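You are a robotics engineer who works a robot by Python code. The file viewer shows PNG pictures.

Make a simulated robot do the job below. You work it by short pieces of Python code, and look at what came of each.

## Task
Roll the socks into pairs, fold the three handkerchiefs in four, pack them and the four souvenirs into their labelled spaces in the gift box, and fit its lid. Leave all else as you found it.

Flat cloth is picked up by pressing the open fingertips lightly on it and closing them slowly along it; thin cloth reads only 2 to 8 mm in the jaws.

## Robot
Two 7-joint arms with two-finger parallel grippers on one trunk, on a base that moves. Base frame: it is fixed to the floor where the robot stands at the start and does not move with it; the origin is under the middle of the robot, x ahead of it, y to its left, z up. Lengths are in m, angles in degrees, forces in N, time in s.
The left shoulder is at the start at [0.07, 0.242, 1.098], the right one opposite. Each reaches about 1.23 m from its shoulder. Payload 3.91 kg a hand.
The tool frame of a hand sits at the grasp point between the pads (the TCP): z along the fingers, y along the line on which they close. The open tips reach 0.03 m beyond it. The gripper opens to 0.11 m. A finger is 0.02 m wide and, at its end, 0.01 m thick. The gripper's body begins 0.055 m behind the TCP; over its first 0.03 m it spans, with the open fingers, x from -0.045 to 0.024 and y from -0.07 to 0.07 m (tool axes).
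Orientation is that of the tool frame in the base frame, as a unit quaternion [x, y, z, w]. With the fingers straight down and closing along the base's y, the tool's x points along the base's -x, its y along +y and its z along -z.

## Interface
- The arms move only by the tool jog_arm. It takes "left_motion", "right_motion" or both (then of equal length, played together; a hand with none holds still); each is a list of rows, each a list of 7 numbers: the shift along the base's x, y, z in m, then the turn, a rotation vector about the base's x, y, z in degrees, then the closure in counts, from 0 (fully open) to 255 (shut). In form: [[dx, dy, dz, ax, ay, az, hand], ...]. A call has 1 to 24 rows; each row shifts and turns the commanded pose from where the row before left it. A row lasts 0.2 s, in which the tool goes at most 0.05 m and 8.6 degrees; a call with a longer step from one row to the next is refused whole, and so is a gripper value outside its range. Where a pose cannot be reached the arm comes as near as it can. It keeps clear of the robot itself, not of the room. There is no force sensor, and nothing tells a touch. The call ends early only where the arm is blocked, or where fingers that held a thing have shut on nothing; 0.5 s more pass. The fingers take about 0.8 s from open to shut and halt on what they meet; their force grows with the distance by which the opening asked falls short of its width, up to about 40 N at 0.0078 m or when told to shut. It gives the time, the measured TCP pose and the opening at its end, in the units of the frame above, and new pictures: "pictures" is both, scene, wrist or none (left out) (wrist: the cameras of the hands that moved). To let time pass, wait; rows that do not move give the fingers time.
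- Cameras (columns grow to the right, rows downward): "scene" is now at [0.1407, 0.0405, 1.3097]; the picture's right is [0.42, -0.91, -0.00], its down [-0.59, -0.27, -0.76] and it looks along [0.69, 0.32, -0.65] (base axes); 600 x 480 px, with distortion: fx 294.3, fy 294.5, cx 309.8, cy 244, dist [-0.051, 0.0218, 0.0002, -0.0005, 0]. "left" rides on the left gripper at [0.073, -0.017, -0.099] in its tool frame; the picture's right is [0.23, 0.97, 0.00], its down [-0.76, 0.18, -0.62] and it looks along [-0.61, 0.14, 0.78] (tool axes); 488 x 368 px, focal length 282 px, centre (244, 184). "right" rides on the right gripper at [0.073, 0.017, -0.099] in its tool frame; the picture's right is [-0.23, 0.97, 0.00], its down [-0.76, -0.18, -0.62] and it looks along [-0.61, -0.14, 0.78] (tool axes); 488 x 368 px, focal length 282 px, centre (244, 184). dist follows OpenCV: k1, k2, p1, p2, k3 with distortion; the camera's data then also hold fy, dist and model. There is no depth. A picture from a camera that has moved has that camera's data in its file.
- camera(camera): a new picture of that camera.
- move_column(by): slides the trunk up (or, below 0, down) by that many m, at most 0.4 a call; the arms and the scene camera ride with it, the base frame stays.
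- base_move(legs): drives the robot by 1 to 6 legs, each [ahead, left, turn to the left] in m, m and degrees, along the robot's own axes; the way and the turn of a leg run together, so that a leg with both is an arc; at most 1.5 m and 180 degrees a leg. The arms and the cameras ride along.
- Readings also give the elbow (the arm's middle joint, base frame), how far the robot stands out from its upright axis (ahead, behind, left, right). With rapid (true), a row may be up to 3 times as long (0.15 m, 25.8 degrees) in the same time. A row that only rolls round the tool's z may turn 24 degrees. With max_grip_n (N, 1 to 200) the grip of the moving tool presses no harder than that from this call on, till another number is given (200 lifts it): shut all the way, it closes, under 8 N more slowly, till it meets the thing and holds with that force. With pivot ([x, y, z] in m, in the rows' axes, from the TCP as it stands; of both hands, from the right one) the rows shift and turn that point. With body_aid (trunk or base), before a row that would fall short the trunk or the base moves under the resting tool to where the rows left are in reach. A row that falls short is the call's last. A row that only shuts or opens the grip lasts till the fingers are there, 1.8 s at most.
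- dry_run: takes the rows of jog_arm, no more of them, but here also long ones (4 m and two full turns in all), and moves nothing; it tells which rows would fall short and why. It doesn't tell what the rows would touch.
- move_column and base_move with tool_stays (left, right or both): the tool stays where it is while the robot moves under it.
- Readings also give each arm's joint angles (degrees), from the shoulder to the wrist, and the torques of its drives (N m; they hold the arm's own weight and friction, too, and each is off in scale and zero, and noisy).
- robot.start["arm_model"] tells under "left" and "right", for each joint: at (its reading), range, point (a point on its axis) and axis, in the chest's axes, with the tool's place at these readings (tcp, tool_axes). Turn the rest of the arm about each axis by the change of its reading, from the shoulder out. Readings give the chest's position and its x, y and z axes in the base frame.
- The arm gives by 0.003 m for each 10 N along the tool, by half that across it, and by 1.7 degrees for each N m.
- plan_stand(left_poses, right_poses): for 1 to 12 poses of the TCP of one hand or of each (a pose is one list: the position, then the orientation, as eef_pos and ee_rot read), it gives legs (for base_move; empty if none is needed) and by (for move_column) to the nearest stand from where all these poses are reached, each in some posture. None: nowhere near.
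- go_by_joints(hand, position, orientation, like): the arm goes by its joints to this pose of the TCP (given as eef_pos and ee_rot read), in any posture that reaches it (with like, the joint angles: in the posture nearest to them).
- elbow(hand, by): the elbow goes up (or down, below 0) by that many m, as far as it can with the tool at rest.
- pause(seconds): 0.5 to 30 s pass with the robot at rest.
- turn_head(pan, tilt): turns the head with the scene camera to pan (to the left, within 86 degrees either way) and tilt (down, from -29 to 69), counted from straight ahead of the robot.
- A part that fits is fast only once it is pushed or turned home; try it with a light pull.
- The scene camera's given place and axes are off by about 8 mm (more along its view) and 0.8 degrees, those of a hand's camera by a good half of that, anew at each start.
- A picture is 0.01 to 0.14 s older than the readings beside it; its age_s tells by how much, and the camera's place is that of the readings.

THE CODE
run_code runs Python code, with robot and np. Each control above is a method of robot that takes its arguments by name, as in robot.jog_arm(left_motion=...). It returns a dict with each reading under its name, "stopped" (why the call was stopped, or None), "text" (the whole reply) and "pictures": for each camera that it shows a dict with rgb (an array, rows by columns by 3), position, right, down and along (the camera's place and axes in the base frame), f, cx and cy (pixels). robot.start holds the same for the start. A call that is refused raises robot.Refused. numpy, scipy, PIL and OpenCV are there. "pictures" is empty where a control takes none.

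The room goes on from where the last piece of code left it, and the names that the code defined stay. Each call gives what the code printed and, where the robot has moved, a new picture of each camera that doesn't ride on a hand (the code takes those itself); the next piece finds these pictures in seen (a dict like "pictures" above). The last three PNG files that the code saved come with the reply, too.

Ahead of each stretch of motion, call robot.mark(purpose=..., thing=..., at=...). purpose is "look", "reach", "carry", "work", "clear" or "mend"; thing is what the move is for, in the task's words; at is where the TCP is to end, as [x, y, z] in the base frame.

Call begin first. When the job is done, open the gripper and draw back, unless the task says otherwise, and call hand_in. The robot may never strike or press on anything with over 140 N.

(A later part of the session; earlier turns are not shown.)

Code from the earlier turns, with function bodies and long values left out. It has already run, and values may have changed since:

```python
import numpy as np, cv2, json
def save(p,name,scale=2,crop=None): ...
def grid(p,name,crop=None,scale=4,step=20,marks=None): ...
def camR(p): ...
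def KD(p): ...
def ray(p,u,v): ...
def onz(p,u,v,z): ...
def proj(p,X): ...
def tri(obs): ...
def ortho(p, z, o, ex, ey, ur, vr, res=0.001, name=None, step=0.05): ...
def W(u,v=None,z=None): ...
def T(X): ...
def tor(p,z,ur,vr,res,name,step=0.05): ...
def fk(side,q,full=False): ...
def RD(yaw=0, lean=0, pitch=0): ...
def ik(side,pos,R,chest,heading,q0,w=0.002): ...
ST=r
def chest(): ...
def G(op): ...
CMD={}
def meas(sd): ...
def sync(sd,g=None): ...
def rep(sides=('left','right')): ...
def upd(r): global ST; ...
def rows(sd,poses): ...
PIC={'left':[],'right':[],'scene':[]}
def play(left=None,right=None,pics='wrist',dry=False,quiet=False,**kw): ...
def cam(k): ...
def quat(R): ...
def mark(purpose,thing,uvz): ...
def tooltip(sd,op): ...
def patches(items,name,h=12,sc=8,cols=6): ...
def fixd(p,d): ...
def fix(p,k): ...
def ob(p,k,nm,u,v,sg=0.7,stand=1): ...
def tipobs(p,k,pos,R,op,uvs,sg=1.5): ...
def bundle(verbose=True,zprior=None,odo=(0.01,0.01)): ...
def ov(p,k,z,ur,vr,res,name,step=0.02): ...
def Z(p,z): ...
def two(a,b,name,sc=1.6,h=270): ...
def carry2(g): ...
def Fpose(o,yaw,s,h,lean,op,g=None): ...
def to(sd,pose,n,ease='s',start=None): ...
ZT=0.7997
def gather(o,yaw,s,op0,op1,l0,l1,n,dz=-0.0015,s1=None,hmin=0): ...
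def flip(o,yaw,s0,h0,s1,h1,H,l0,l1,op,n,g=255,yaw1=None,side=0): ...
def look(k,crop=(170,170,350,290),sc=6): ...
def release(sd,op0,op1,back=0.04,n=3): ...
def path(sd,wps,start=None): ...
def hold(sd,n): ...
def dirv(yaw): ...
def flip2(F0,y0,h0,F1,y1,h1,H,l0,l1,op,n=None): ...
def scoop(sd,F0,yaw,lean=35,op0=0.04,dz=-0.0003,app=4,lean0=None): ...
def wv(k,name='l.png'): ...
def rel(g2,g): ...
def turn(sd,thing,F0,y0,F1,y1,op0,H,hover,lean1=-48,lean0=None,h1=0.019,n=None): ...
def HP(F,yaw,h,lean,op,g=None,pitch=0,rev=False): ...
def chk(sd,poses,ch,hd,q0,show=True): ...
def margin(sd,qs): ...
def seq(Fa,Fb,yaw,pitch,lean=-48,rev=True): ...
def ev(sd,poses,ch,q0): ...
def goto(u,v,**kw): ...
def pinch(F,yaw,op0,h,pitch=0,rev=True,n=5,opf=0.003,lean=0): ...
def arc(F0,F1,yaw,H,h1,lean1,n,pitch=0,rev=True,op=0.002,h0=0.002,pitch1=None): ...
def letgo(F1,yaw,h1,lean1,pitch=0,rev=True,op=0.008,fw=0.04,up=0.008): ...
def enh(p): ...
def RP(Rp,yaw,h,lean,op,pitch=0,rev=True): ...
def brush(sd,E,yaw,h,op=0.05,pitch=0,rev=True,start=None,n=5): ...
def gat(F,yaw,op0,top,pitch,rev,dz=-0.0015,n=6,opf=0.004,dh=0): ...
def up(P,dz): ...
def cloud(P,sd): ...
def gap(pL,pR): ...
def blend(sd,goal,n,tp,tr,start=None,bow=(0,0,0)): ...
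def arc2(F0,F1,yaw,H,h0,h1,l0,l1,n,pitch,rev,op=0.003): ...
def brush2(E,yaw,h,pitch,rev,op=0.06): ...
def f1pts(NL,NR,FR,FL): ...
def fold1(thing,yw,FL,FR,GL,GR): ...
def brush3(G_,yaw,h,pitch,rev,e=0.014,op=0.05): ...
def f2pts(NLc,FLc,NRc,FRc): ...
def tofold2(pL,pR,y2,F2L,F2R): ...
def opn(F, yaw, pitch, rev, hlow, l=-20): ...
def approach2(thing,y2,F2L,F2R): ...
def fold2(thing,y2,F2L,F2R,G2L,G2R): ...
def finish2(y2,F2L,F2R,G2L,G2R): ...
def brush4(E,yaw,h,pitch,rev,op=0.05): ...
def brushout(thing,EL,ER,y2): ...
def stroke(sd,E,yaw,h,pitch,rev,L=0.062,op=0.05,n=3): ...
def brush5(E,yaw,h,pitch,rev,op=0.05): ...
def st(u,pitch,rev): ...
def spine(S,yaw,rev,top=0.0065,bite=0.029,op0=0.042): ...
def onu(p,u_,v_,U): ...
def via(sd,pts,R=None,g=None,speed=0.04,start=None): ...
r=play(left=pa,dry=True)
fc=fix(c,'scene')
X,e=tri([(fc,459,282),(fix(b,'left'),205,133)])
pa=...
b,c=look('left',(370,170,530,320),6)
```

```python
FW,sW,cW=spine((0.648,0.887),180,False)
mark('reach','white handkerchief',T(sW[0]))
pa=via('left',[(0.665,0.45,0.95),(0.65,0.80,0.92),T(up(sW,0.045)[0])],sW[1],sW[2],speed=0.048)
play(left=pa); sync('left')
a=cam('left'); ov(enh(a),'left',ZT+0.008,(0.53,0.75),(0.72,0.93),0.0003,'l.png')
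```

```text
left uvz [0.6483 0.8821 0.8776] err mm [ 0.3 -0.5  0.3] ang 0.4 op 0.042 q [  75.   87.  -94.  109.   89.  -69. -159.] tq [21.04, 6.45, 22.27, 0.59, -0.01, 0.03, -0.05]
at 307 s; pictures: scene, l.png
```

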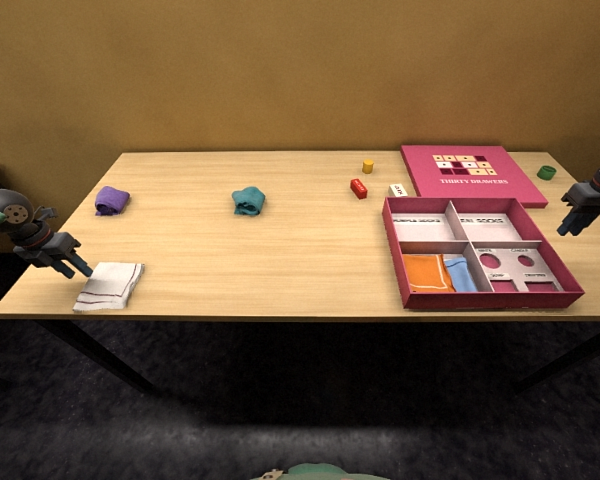

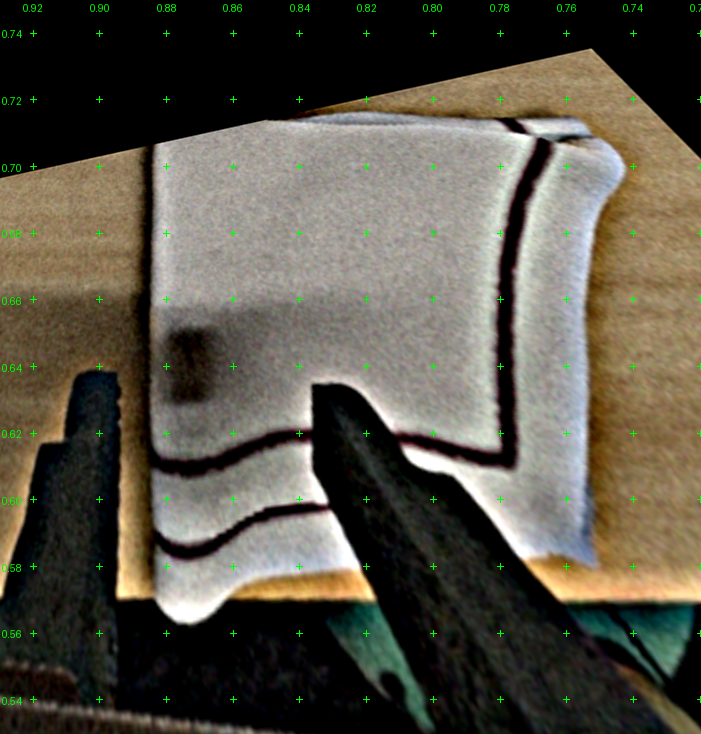

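```python
play(left=to('left',sW,4,'o')+cW+[cW[-1]]*2); w1=cam('left')
if ST['left_opening']>0.002:
    mark('carry','white handkerchief',(0.671,0.01,0.87))
    pa=to('left',HP(FW+[0.003,-0.01],180,0.06,8,0.006,255),3,'i'); pa+=via('left',[(0.655,0.80,1.0),(0.66,0.70,1.04),(0.665,0.45,1.05)],RD(180),speed=0.048,start=pa[-1])
    play(left=pa)
two(w1,cam('left'),'a.png'); c=cam('scene'); grid(c,'b.png',(150,130,350,330),5,0)
```

```text
left uvz [0.6482 0.869  0.8341] err mm [ 0.2 -0.3  1. ] ang 0.2 op 0.0038 q [  70.   86.  -95.  106.   99.  -62. -166.] tq [20.08, 8.47, 19.53, 1.0, 0.16, 0.04, -0.08]
left uvz [0.6654 0.4502 1.0496] err mm [ 0.4  0.2 -0.4] ang 0.6 op 0.0031 q [  89.   52.  -89.  127.   90.  -90. -105.] tq [38.93, -0.98, 21.29, -0.25, -0.04, 0.08, -0.11]
at 315 s; pictures: scene, a.png, b.png
```

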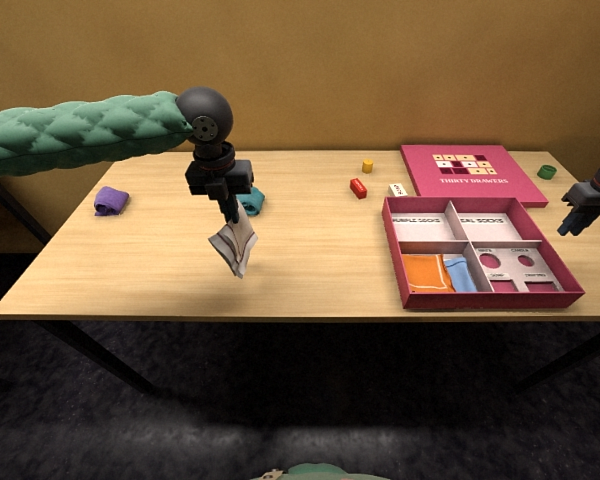

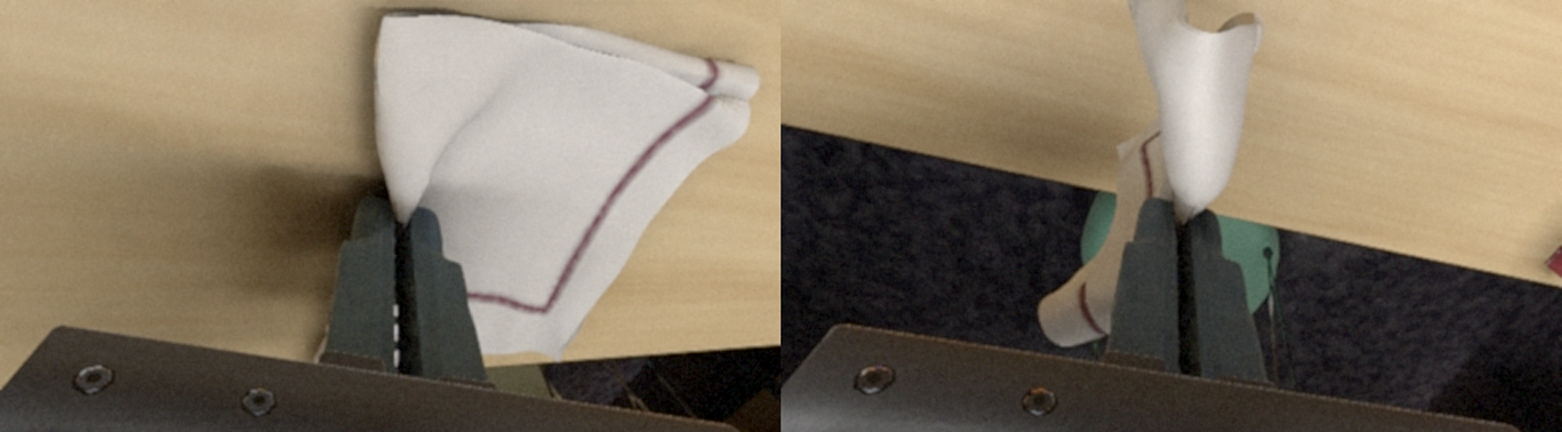

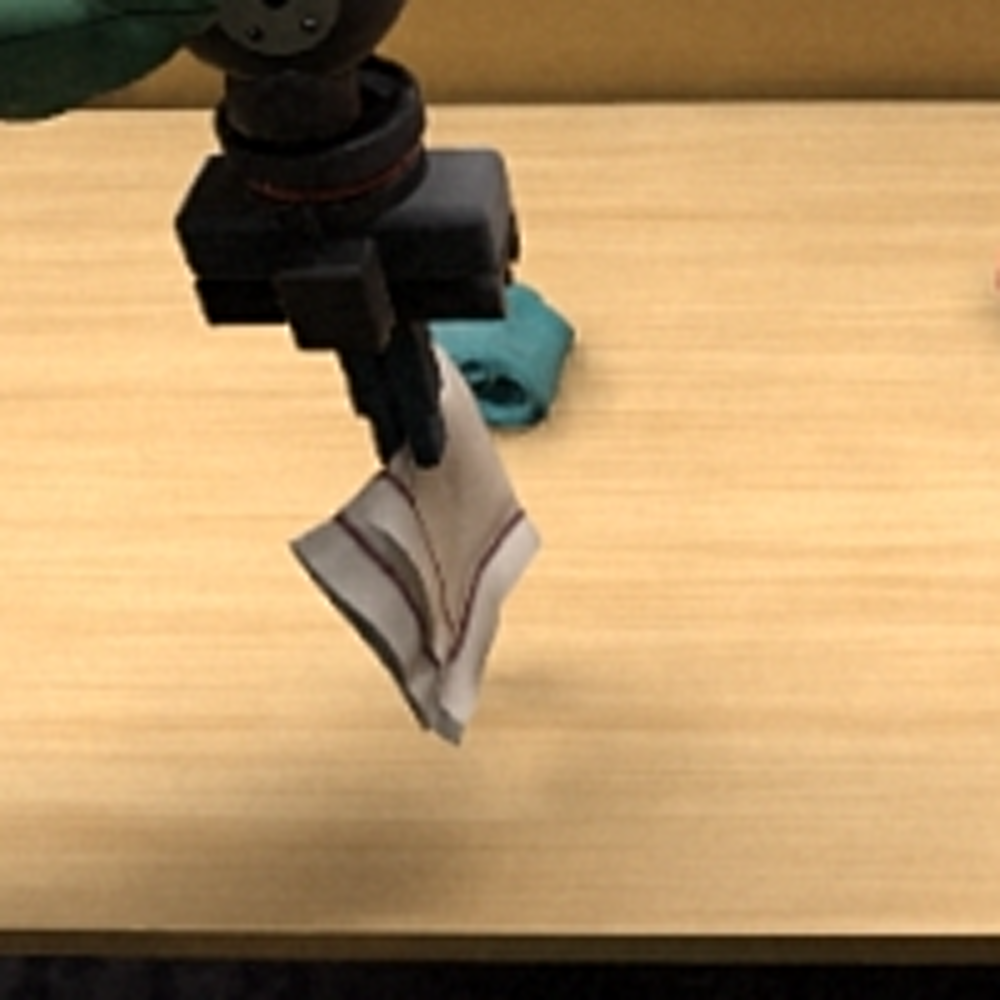

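```python
pa=via('left',[(0.668,0.2,1.05),(0.671,-0.075,1.045),(0.671,-0.108,1.005)],RD(180),speed=0.048)
play(left=pa); LH2=cam('left')
pa=via('left',[(0.671,-0.108,0.985),(0.671,-0.094,0.962),(0.671,-0.066,0.943),(0.671,0.003,0.873)],speed=0.02)
play(left=pa); two(LH2,cam('left'),'r.png')
mark('clear','white handkerchief',(0.672,0.01,0.95))
pa=path('left',[((0.671,0.006,0.873),None,G(0.018),2),((0.671,0.009,0.90),None,None,2),((0.675,0.02,0.96),None,None,2,'o')])
play(left=pa)
b,c=look('left',(370,170,530,320),6)
```

```text
left uvz [ 0.6707 -0.1076  1.0055] err mm [-0.3  0.4  0.5] ang 0.1 op 0.0031 q [ 87.  -9. -92.  85.  86. -88. -86.] tq [48.76, -2.5, 23.51, 0.28, 0.07, -0.02, -0.09]
left uvz [0.6705 0.0038 0.8725] err mm [-0.5  0.8 -0.5] ang 0.2 op 0.0031 q [  81.    2. -100.   95.   79.  -81.  -85.] tq [50.15, -3.59, 23.89, 2.1, 0.07, -0.01, -0.06]
left uvz [0.6749 0.0203 0.9602] err mm [-0.1  0.3  0.2] ang 0.2 op 0.0181 q [ 86.   4. -95.  99.  84. -85. -85.] tq [49.57, -2.29, 23.6, 0.42, 0.04, 0.0, -0.09]
at 323 s; pictures: scene, r.png, a.png, b.png
```

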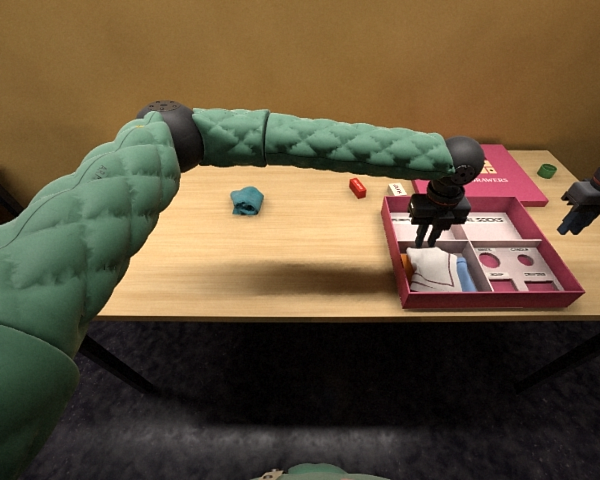

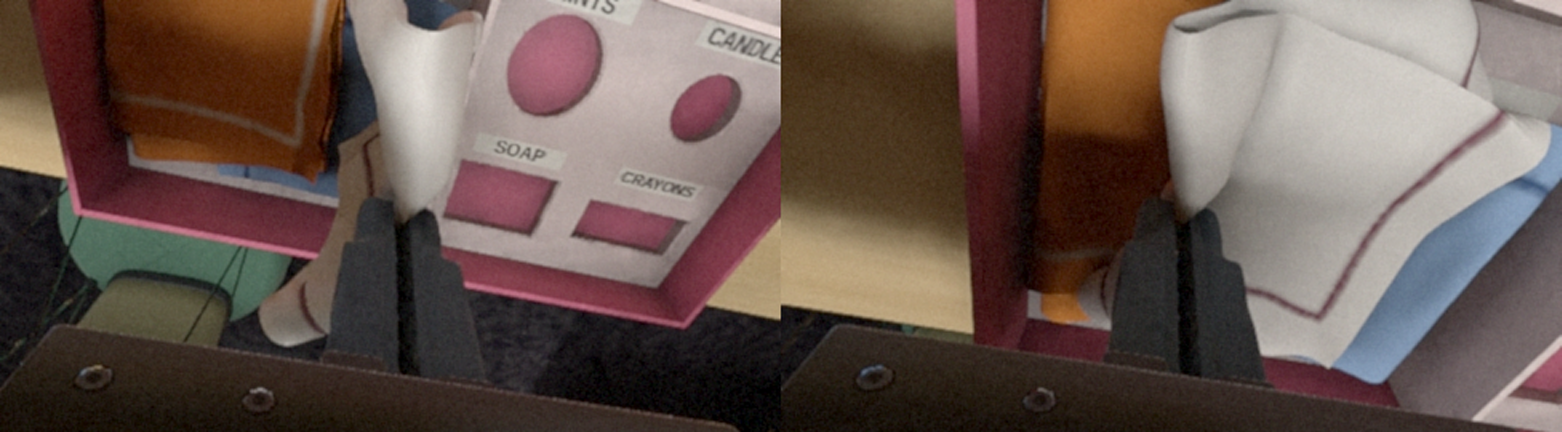

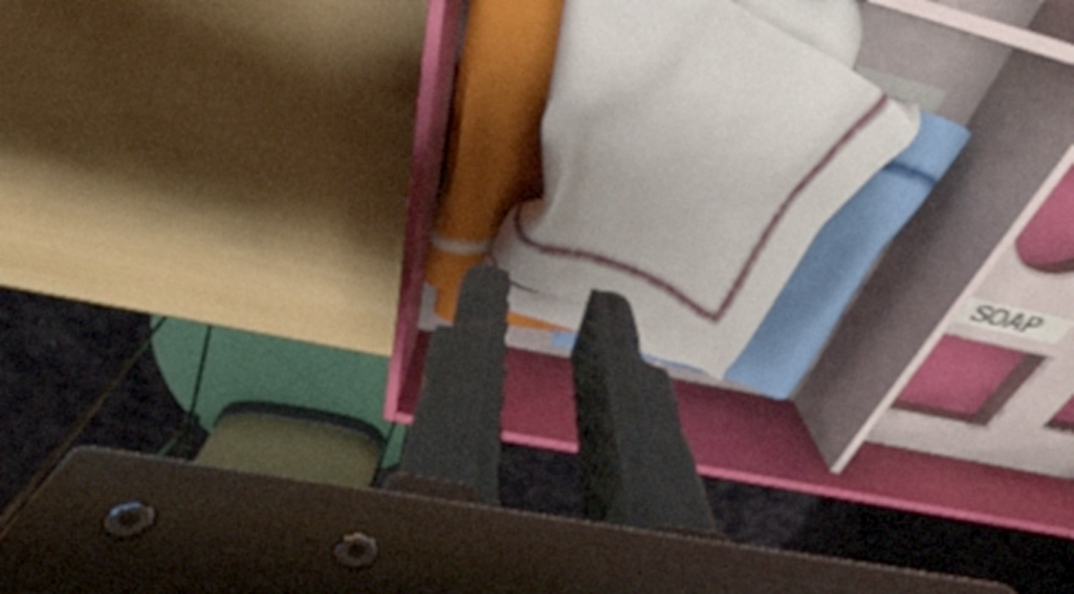

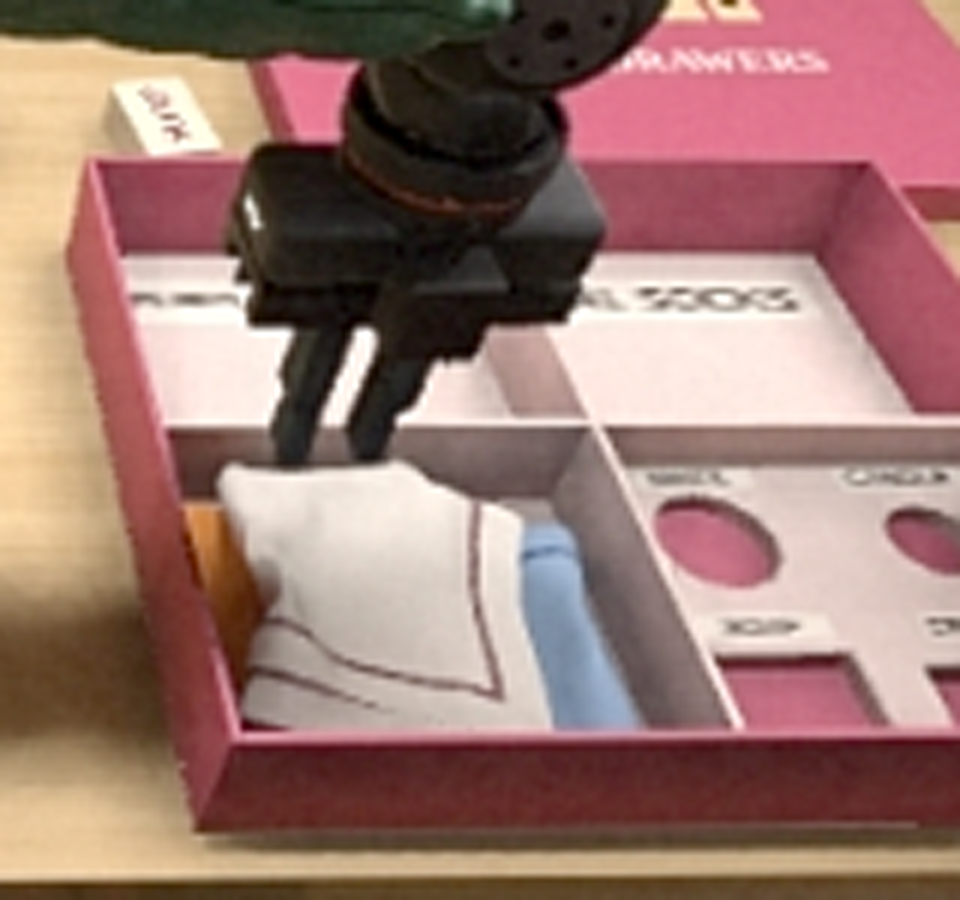

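```python
prev=PIC['left'][-3]
ov(enh(b),'left',0.835,(0.56,0.78),(-0.16,0.08),0.0003,'l.png'); ov(enh(c),'scene',0.835,(0.56,0.78),(-0.16,0.08),0.0003,'b.png')
grid(enh(LH2),'r.png',(150,0,400,230),4,0)
```

```text
at 323 s; pictures: l.png, b.png, r.png
```

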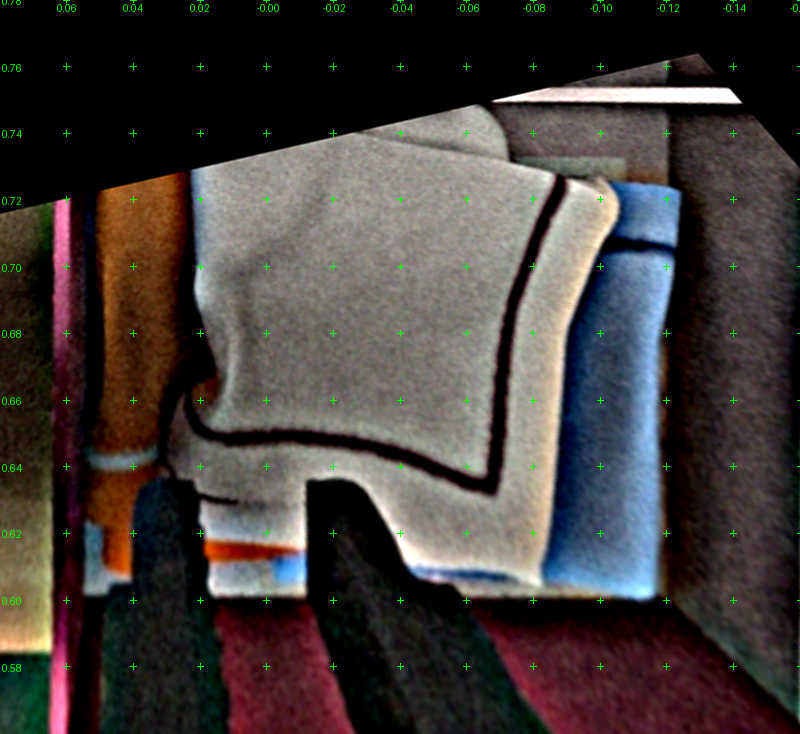

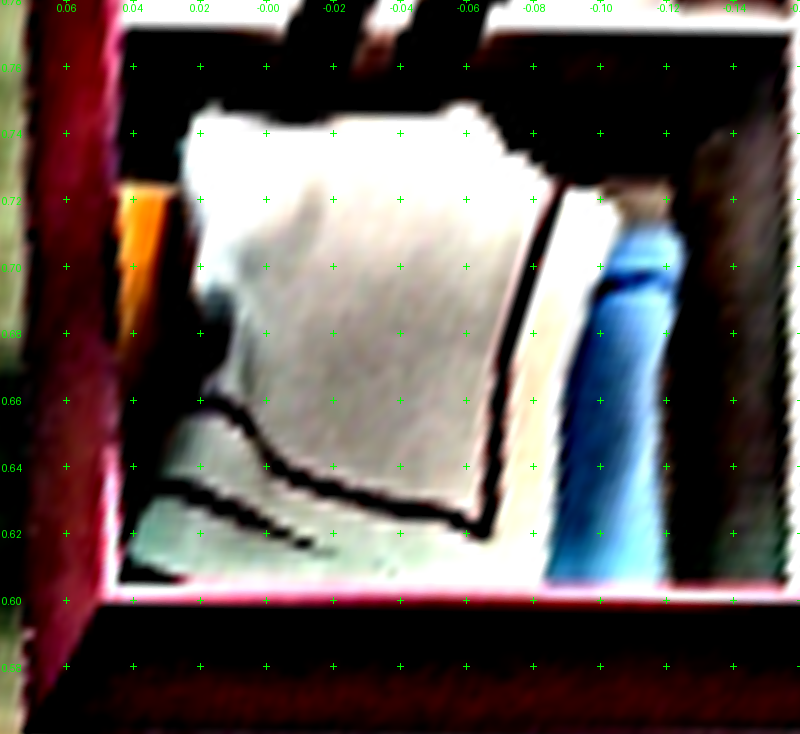

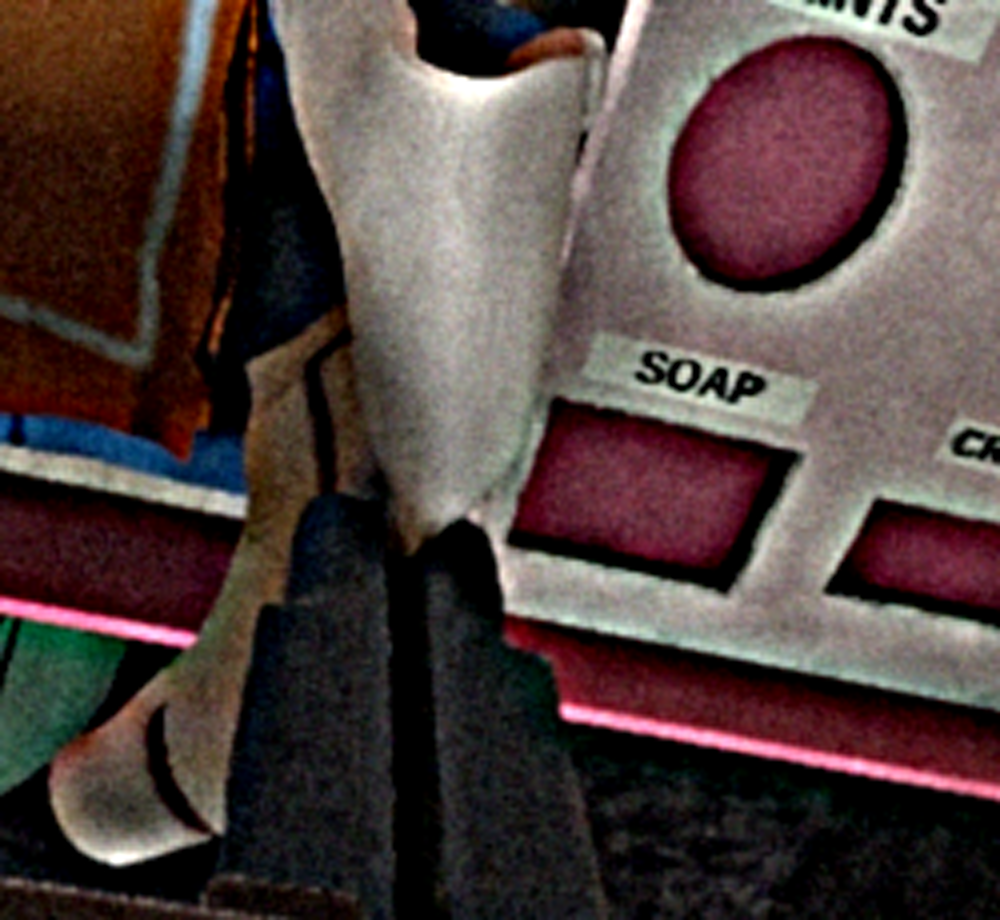

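```python
sync('left')
Fm=np.array([0.678,-0.012]); hm=0.832-ZT
mark('mend','white handkerchief',(0.678,0.0,0.86))
pa=to('left',HP(Fm,180,hm+0.03,3,0.042),3,'l'); pa+=to('left',HP(Fm,180,hm,3,0.042),3,'o',pa[-1])
play(left=pa); w1=cam('left')
pa=[HP(Fm,180,hm-0.0005*i,3+2*i,0.042-0.0058*i) for i in range(1,6)]; e=HP(Fm,180,hm-0.003,14,0.005,255); pa+=[e]*4
play(left=pa); two(w1,cam('left'),'a.png')
```

```text
left uvz [0.678  0.0112 0.8606] err mm [-0.   0.7 -0.3] ang 0.1 op 0.0414 q [ 80.   4. -99.  96.  78. -78. -86.] tq [49.53, -3.49, 23.16, 2.13, -0.12, 0.14, -0.06]
left uvz [ 0.6782 -0.0018  0.8578] err mm [0.2 0.5 0.3] ang 0.1 op 0.0028 q [ 76.   7. -97.  98.  74. -69. -87.] tq [48.16, -3.8, 22.89, 2.57, 0.04, 0.17, -0.12]
at 327 s; pictures: scene, a.png
```

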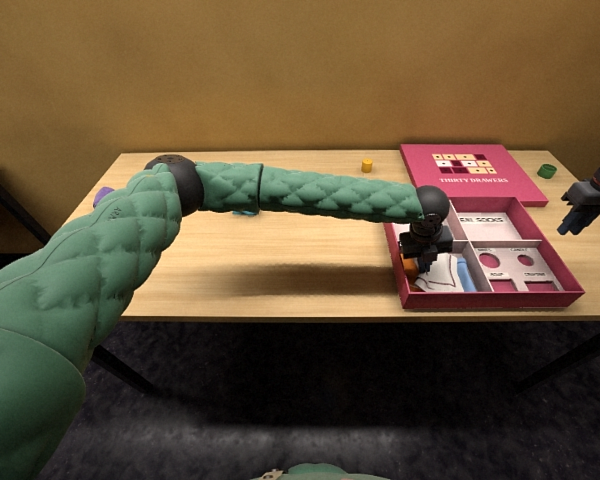

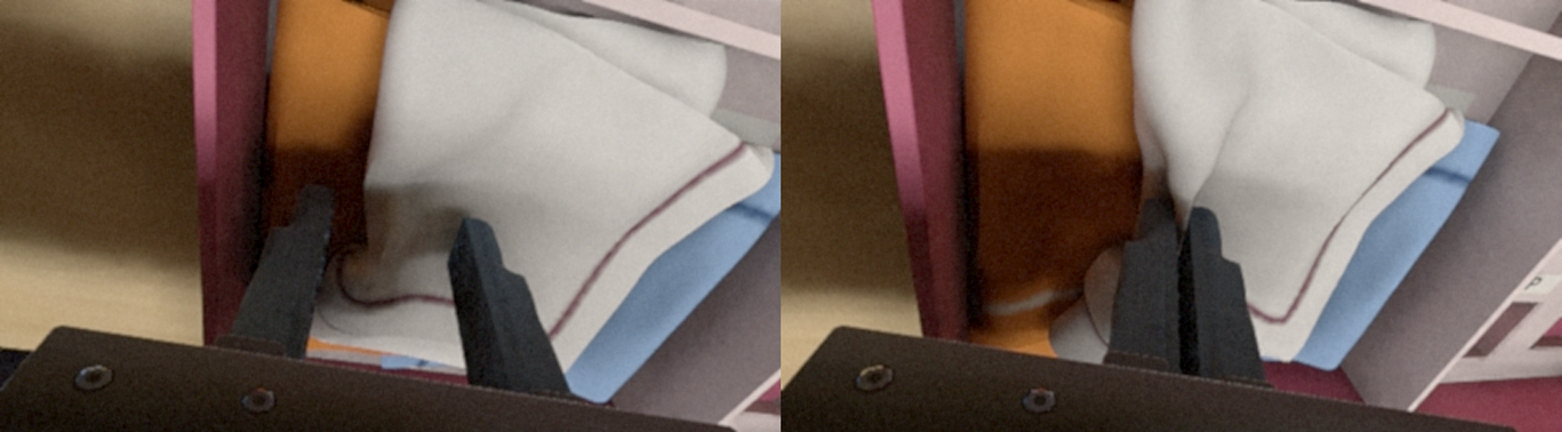

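```python
pe=HP((0.676,-0.17),180,0.19,22,0.005,255)
pa=via('left',[(0.677,-0.03,0.91),(0.676,-0.08,0.98),(0.676,-0.125,1.02),T(pe[0])],pe[1],speed=0.035)
r=play(left=pa,dry=True); print(gap(pa,[tuple(CMD['right'])]).min())
if 'every row' in r['text'] and gap(pa,[tuple(CMD['right'])]).min()>0.03:
    play(left=pa)
    b,c=look('left',(380,150,560,320),6)
```

```text
every row is in reach
0.055
left uvz [ 0.6763 -0.157   1.0156] err mm [ 0.3 -0.6 -1. ] ang 0.3 op 0.0028 q [ 82.  -6. -87.  87.  80. -71. -87.] tq [50.39, -3.93, 24.68, 1.84, -0.17, 0.3, -0.07]
at 329 s; pictures: scene, a.png, b.png
```

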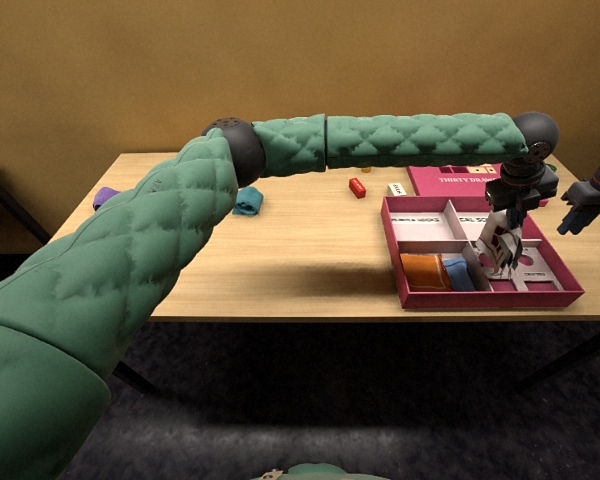

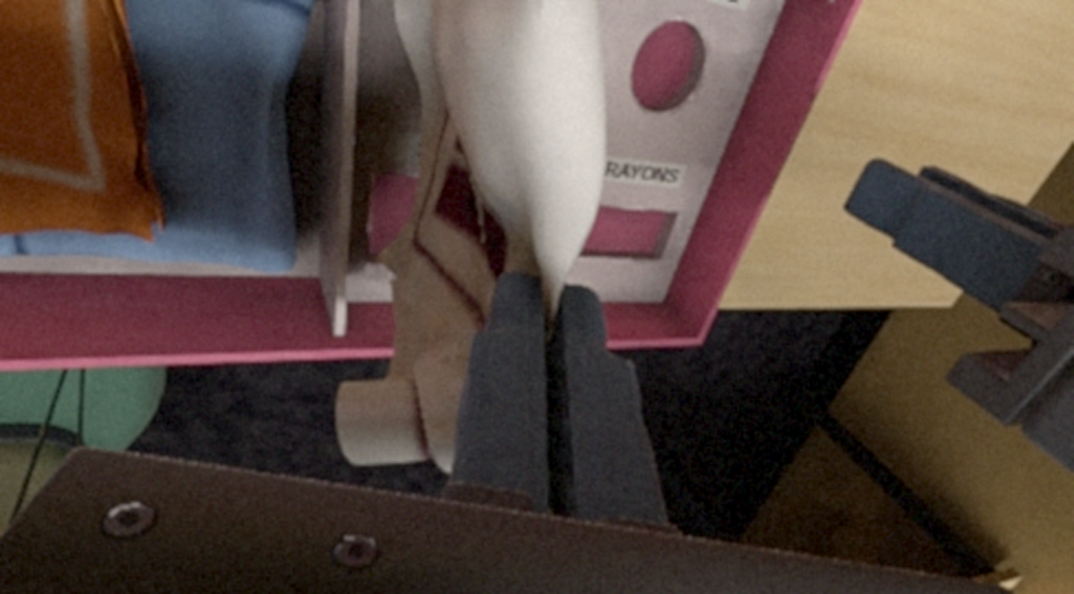

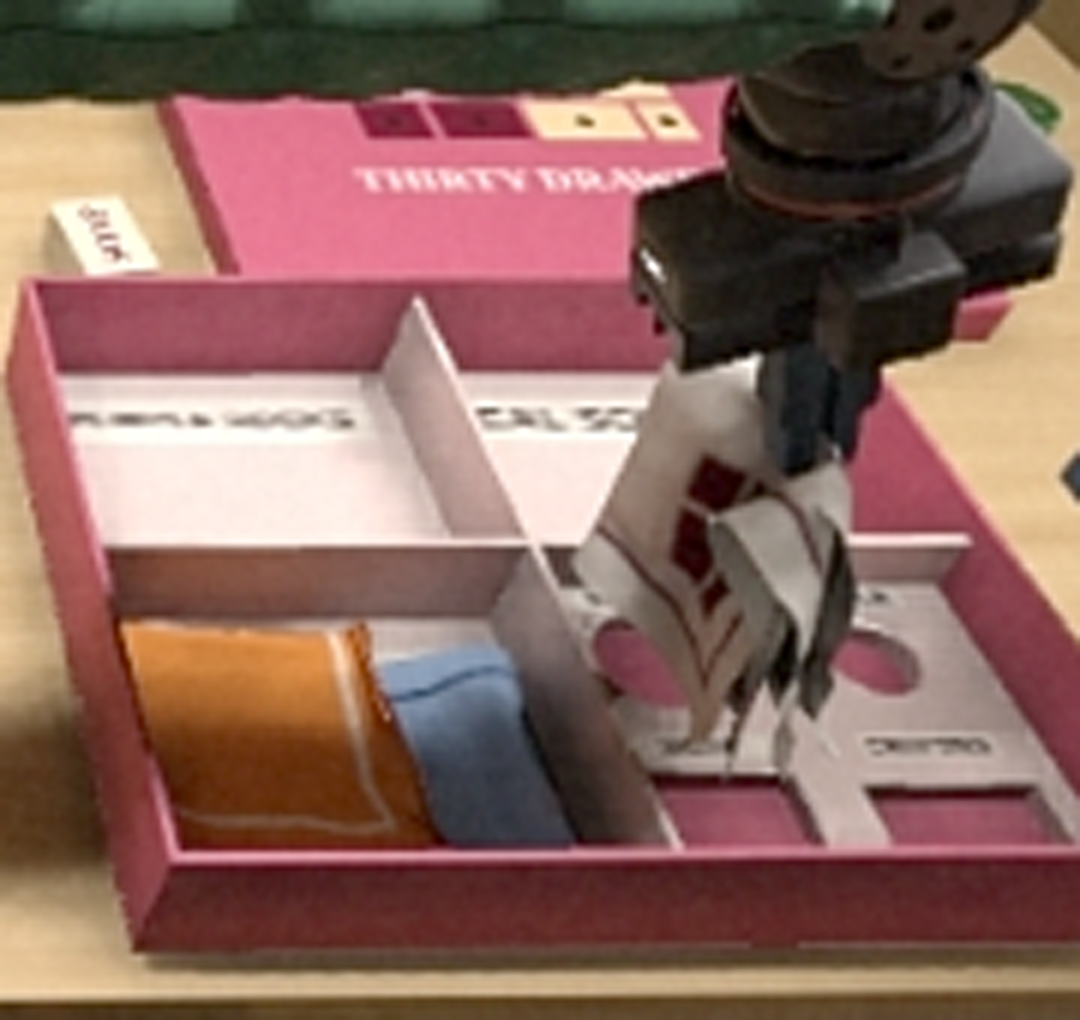

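```python
def Fp(v,z,u=0.673,l=22): return T(HP((u,v),180,z-ZT,l,0.005,255)[0])
pa=via('left',[Fp(-0.172,0.958),Fp(-0.15,0.945),Fp(-0.11,0.925),Fp(-0.06,0.888),Fp(-0.02,0.856),Fp(0.006,0.841)],speed=0.02)
play(left=pa)
b,c=look('left',(380,170,540,320),6)
```

```text
left uvz [0.6729 0.0198 0.8678] err mm [-0.1  0.3 -0.1] ang 0.3 op 0.0027 q [ 74.  12. -95. 103.  72. -63. -88.] tq [48.05, -3.32, 23.28, 3.06, 0.03, 0.33, -0.08]
at 335 s; pictures: scene, a.png, b.png
```

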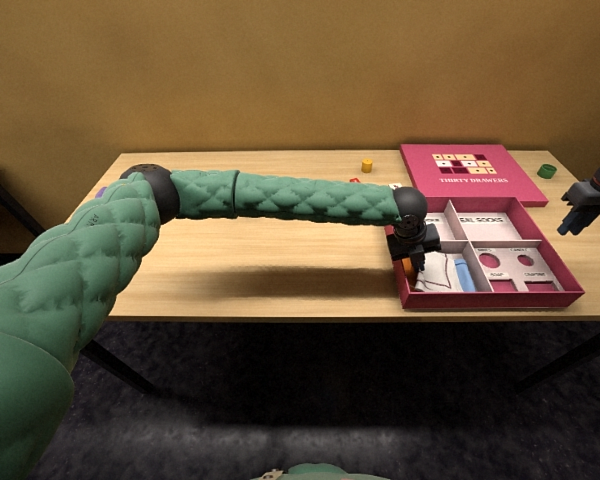

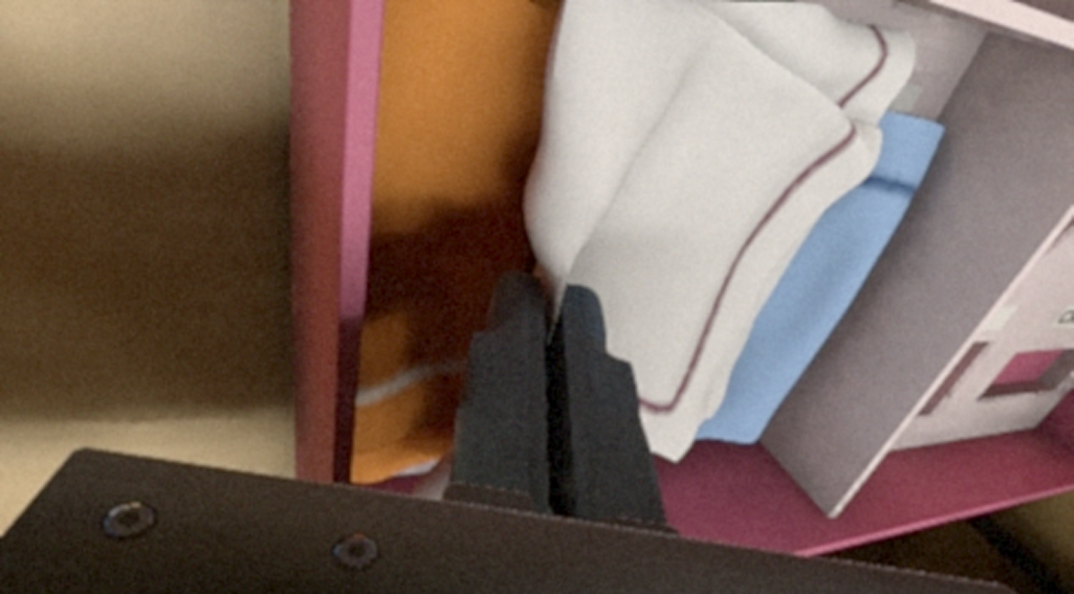

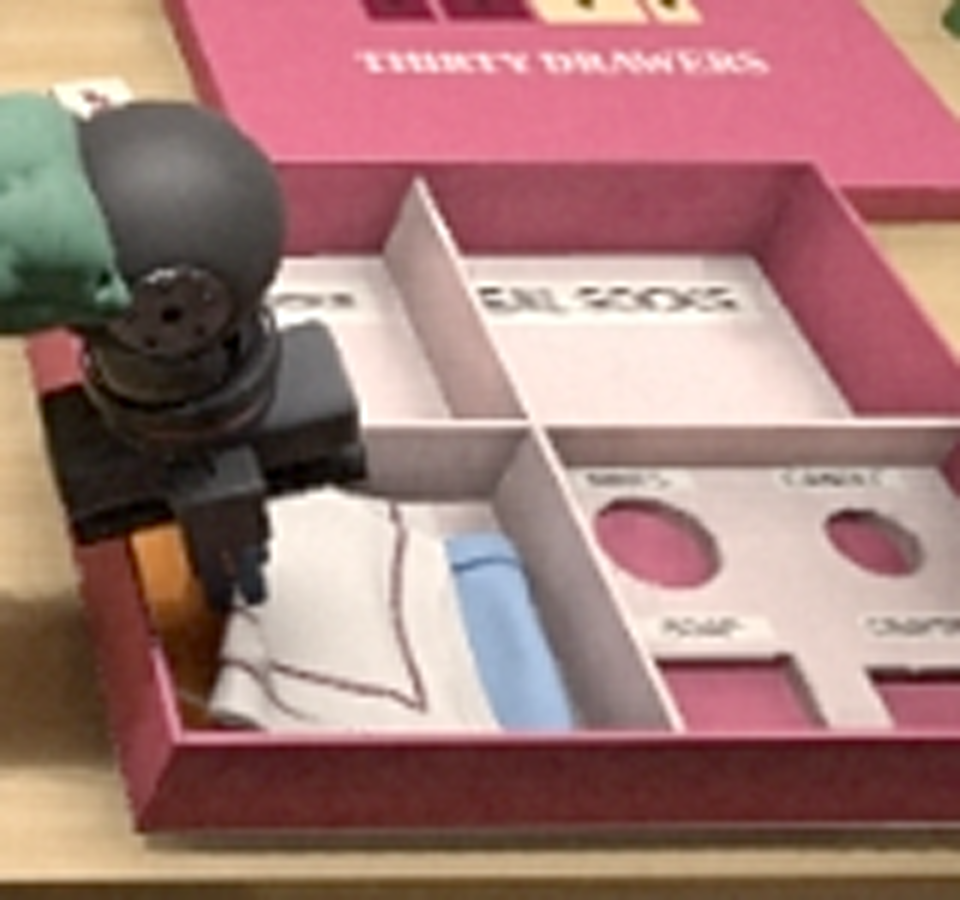

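```python
p,R,g=CMD['left']
pa=[(p+W(0,0.002,0),R,G(0.016))]*2+[(p+W(0,0.002,0)-R[:,2]*d_,R,G(0.016)) for d_ in(0.015,0.04)]
pa+=path('left',[((0.70,0.04,0.97),RD(180),G(0.04),3)],pa[-1])
mark('clear','white handkerchief',T(pa[-1][0]))
play(left=pa)
b,c=look('left',(370,170,530,320),6)
ov(c,'scene',ZT+0.015,(0.88,1.12),(0.42,1.08),0.0005,'l.png')
```

```text
left uvz [0.7005 0.0401 0.9699] err mm [ 0.5  0.1 -0.1] ang 0.3 op 0.0398 q [ 86.   6. -95.  98.  86. -85. -88.] tq [49.78, -1.91, 23.34, 0.61, -0.08, 0.03, -0.05]
at 337 s; pictures: scene, a.png, b.png, l.png
```

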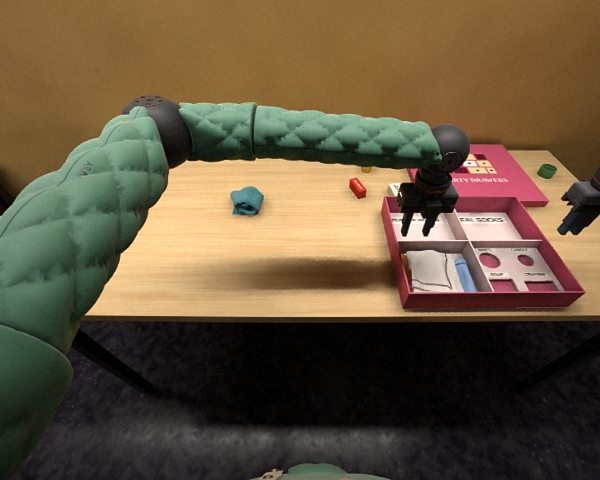

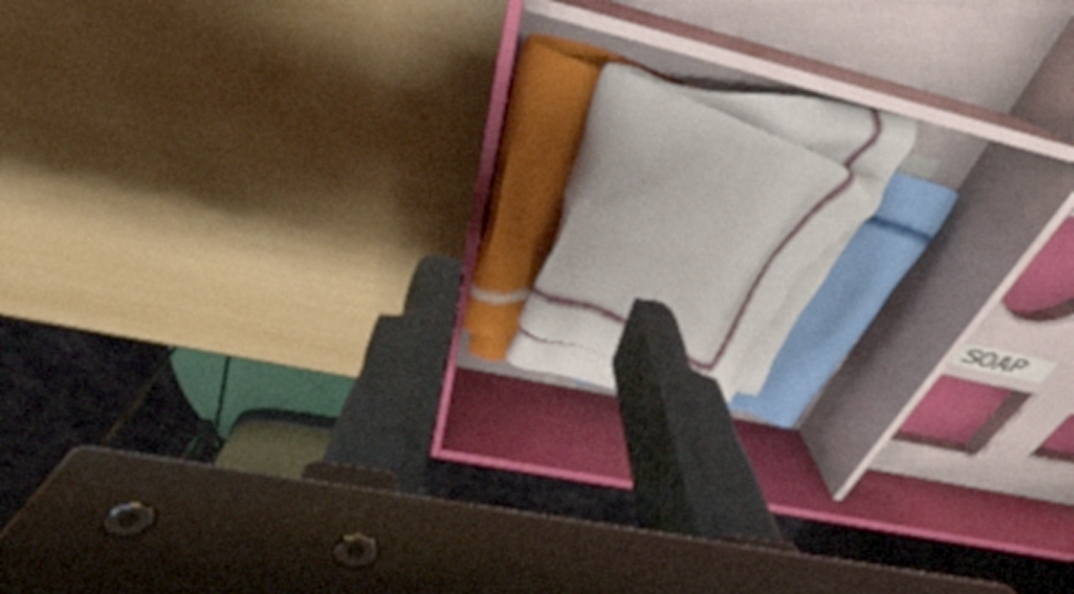

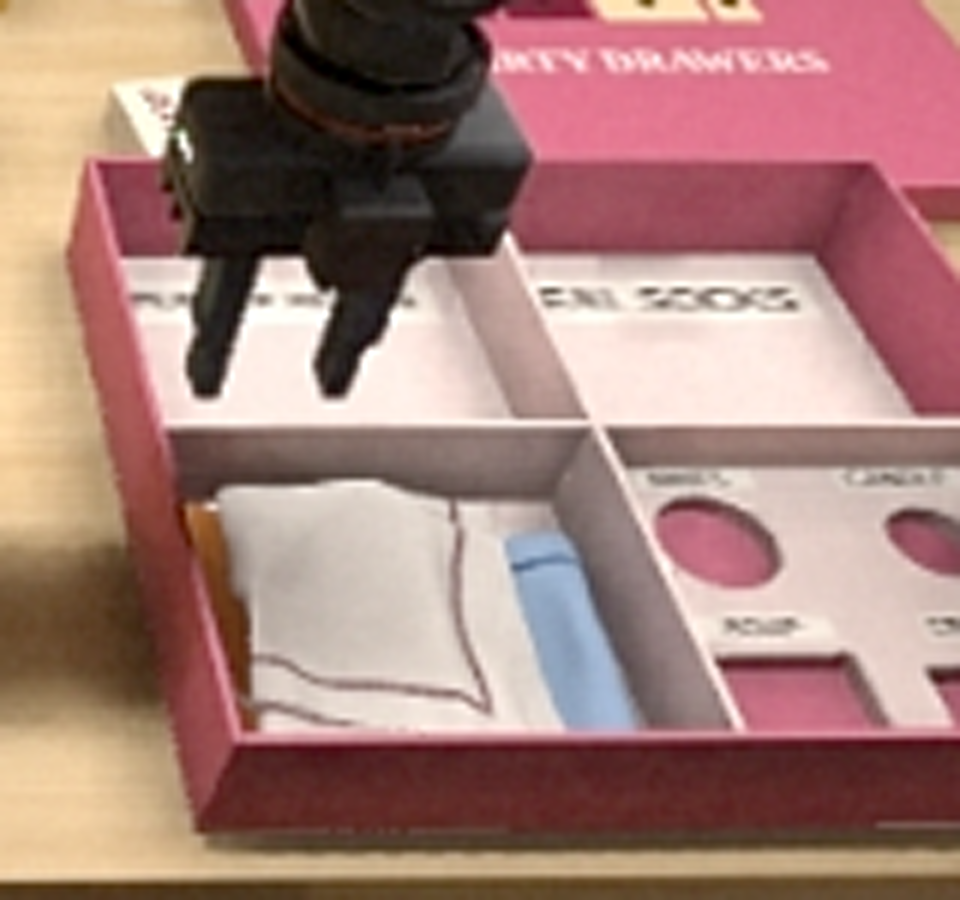

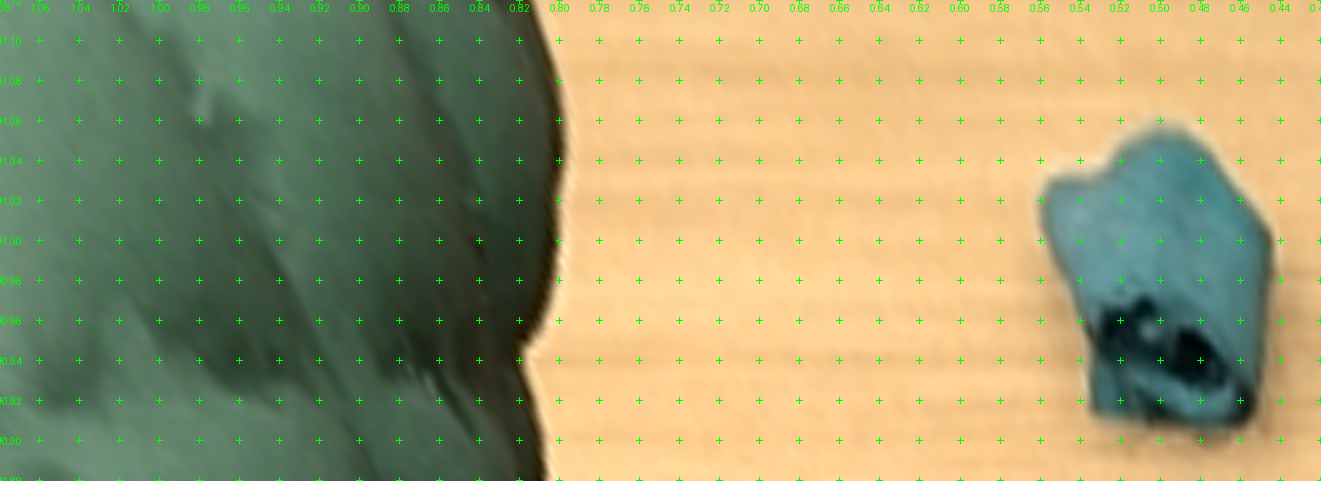

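```python
rep()
```

```text
left uvz [0.7005 0.0401 0.9699] err mm [ 0.5  0.1 -0.1] ang 0.3 op 0.0398 q [ 86.   6. -95.  98.  86. -85. -88.] tq [49.78, -1.91, 23.34, 0.61, -0.08, 0.03, -0.05]
right uvz [ 0.7007 -0.3304  0.9706] err mm [ 0.7 -0.4  0.6] ang 0.3 op 0.0197 q [ 107.   83. -117.  108.  -92.   80. -155.] tq [22.47, -10.56, 19.06, 2.03, 0.29, -0.25, 0.22]
at 337 s; pictures: none, as the robot has not moved
```

```python
print({k:v for k,v in ST.items() if k not in('text','pictures')})
S0=cam('scene'); L0=cam('left'); R0=cam('right')
grid(enh(S0) if isinstance(enh(S0),dict) else {'rgb':enh(S0)},'a.png',None,2,0)
grid(L0,'b.png',None,2,0); grid(R0,'c.png',None,2,0)
```

```text
{'stopped': None, 'clock': 336.7, 'left_eef_pos': [0.6577, 0.2443, 0.9699], 'left_ee_rot': [0.989, 0.149, -0.002, 0.001], 'left_opening': 0.0398, 'left_joint angles': [86.5, 6.4, -94.9, 98.2, 85.6, -84.9, -88.0], 'left_joint torques': [49.78, -1.91, 23.34, 0.61, -0.08, 0.03, -0.05], 'left_elbow': [0.482, 0.718, 1.211], 'right_eef_pos': [0.7669, -0.1097, 0.9706], 'right_ee_rot': [-0.146, 0.989, -0.001, -0.001], 'right_opening': 0.0197, 'right_joint angles': [107.4, 83.2, -117.4, 108.5, -91.8, 79.6, -154.6], 'right_joint torques': [22.47, -10.56, 19.06, 2.03, 0.29, -0.25, 0.22], 'right_elbow': [0.366, -0.408, 1.259], 'trunk travel left (down, up)': [-0.692, 0.248], 'robot x, y, heading': [-0.0241, 0.2818, 17.5], 'stands out': [0.74, 0.27, 0.33, 0.86], 'chest position': [-0.0102, 0.2803, 1.246], 'chest axes': [[0.9553, 0.2955, -0.0088], [-0.2955, 0.9553, 0.0054], [0.01, -0.0025, 0.9999]], 'head pan, tilt': [0.1, 48.0], "right joints allow a turn about the tool's z of": [320.0, -10.0], "left joints allow a turn about the tool's z of": [80.0, -270.0]}
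at 337 s; pictures: a.png, b.png, c.png
```

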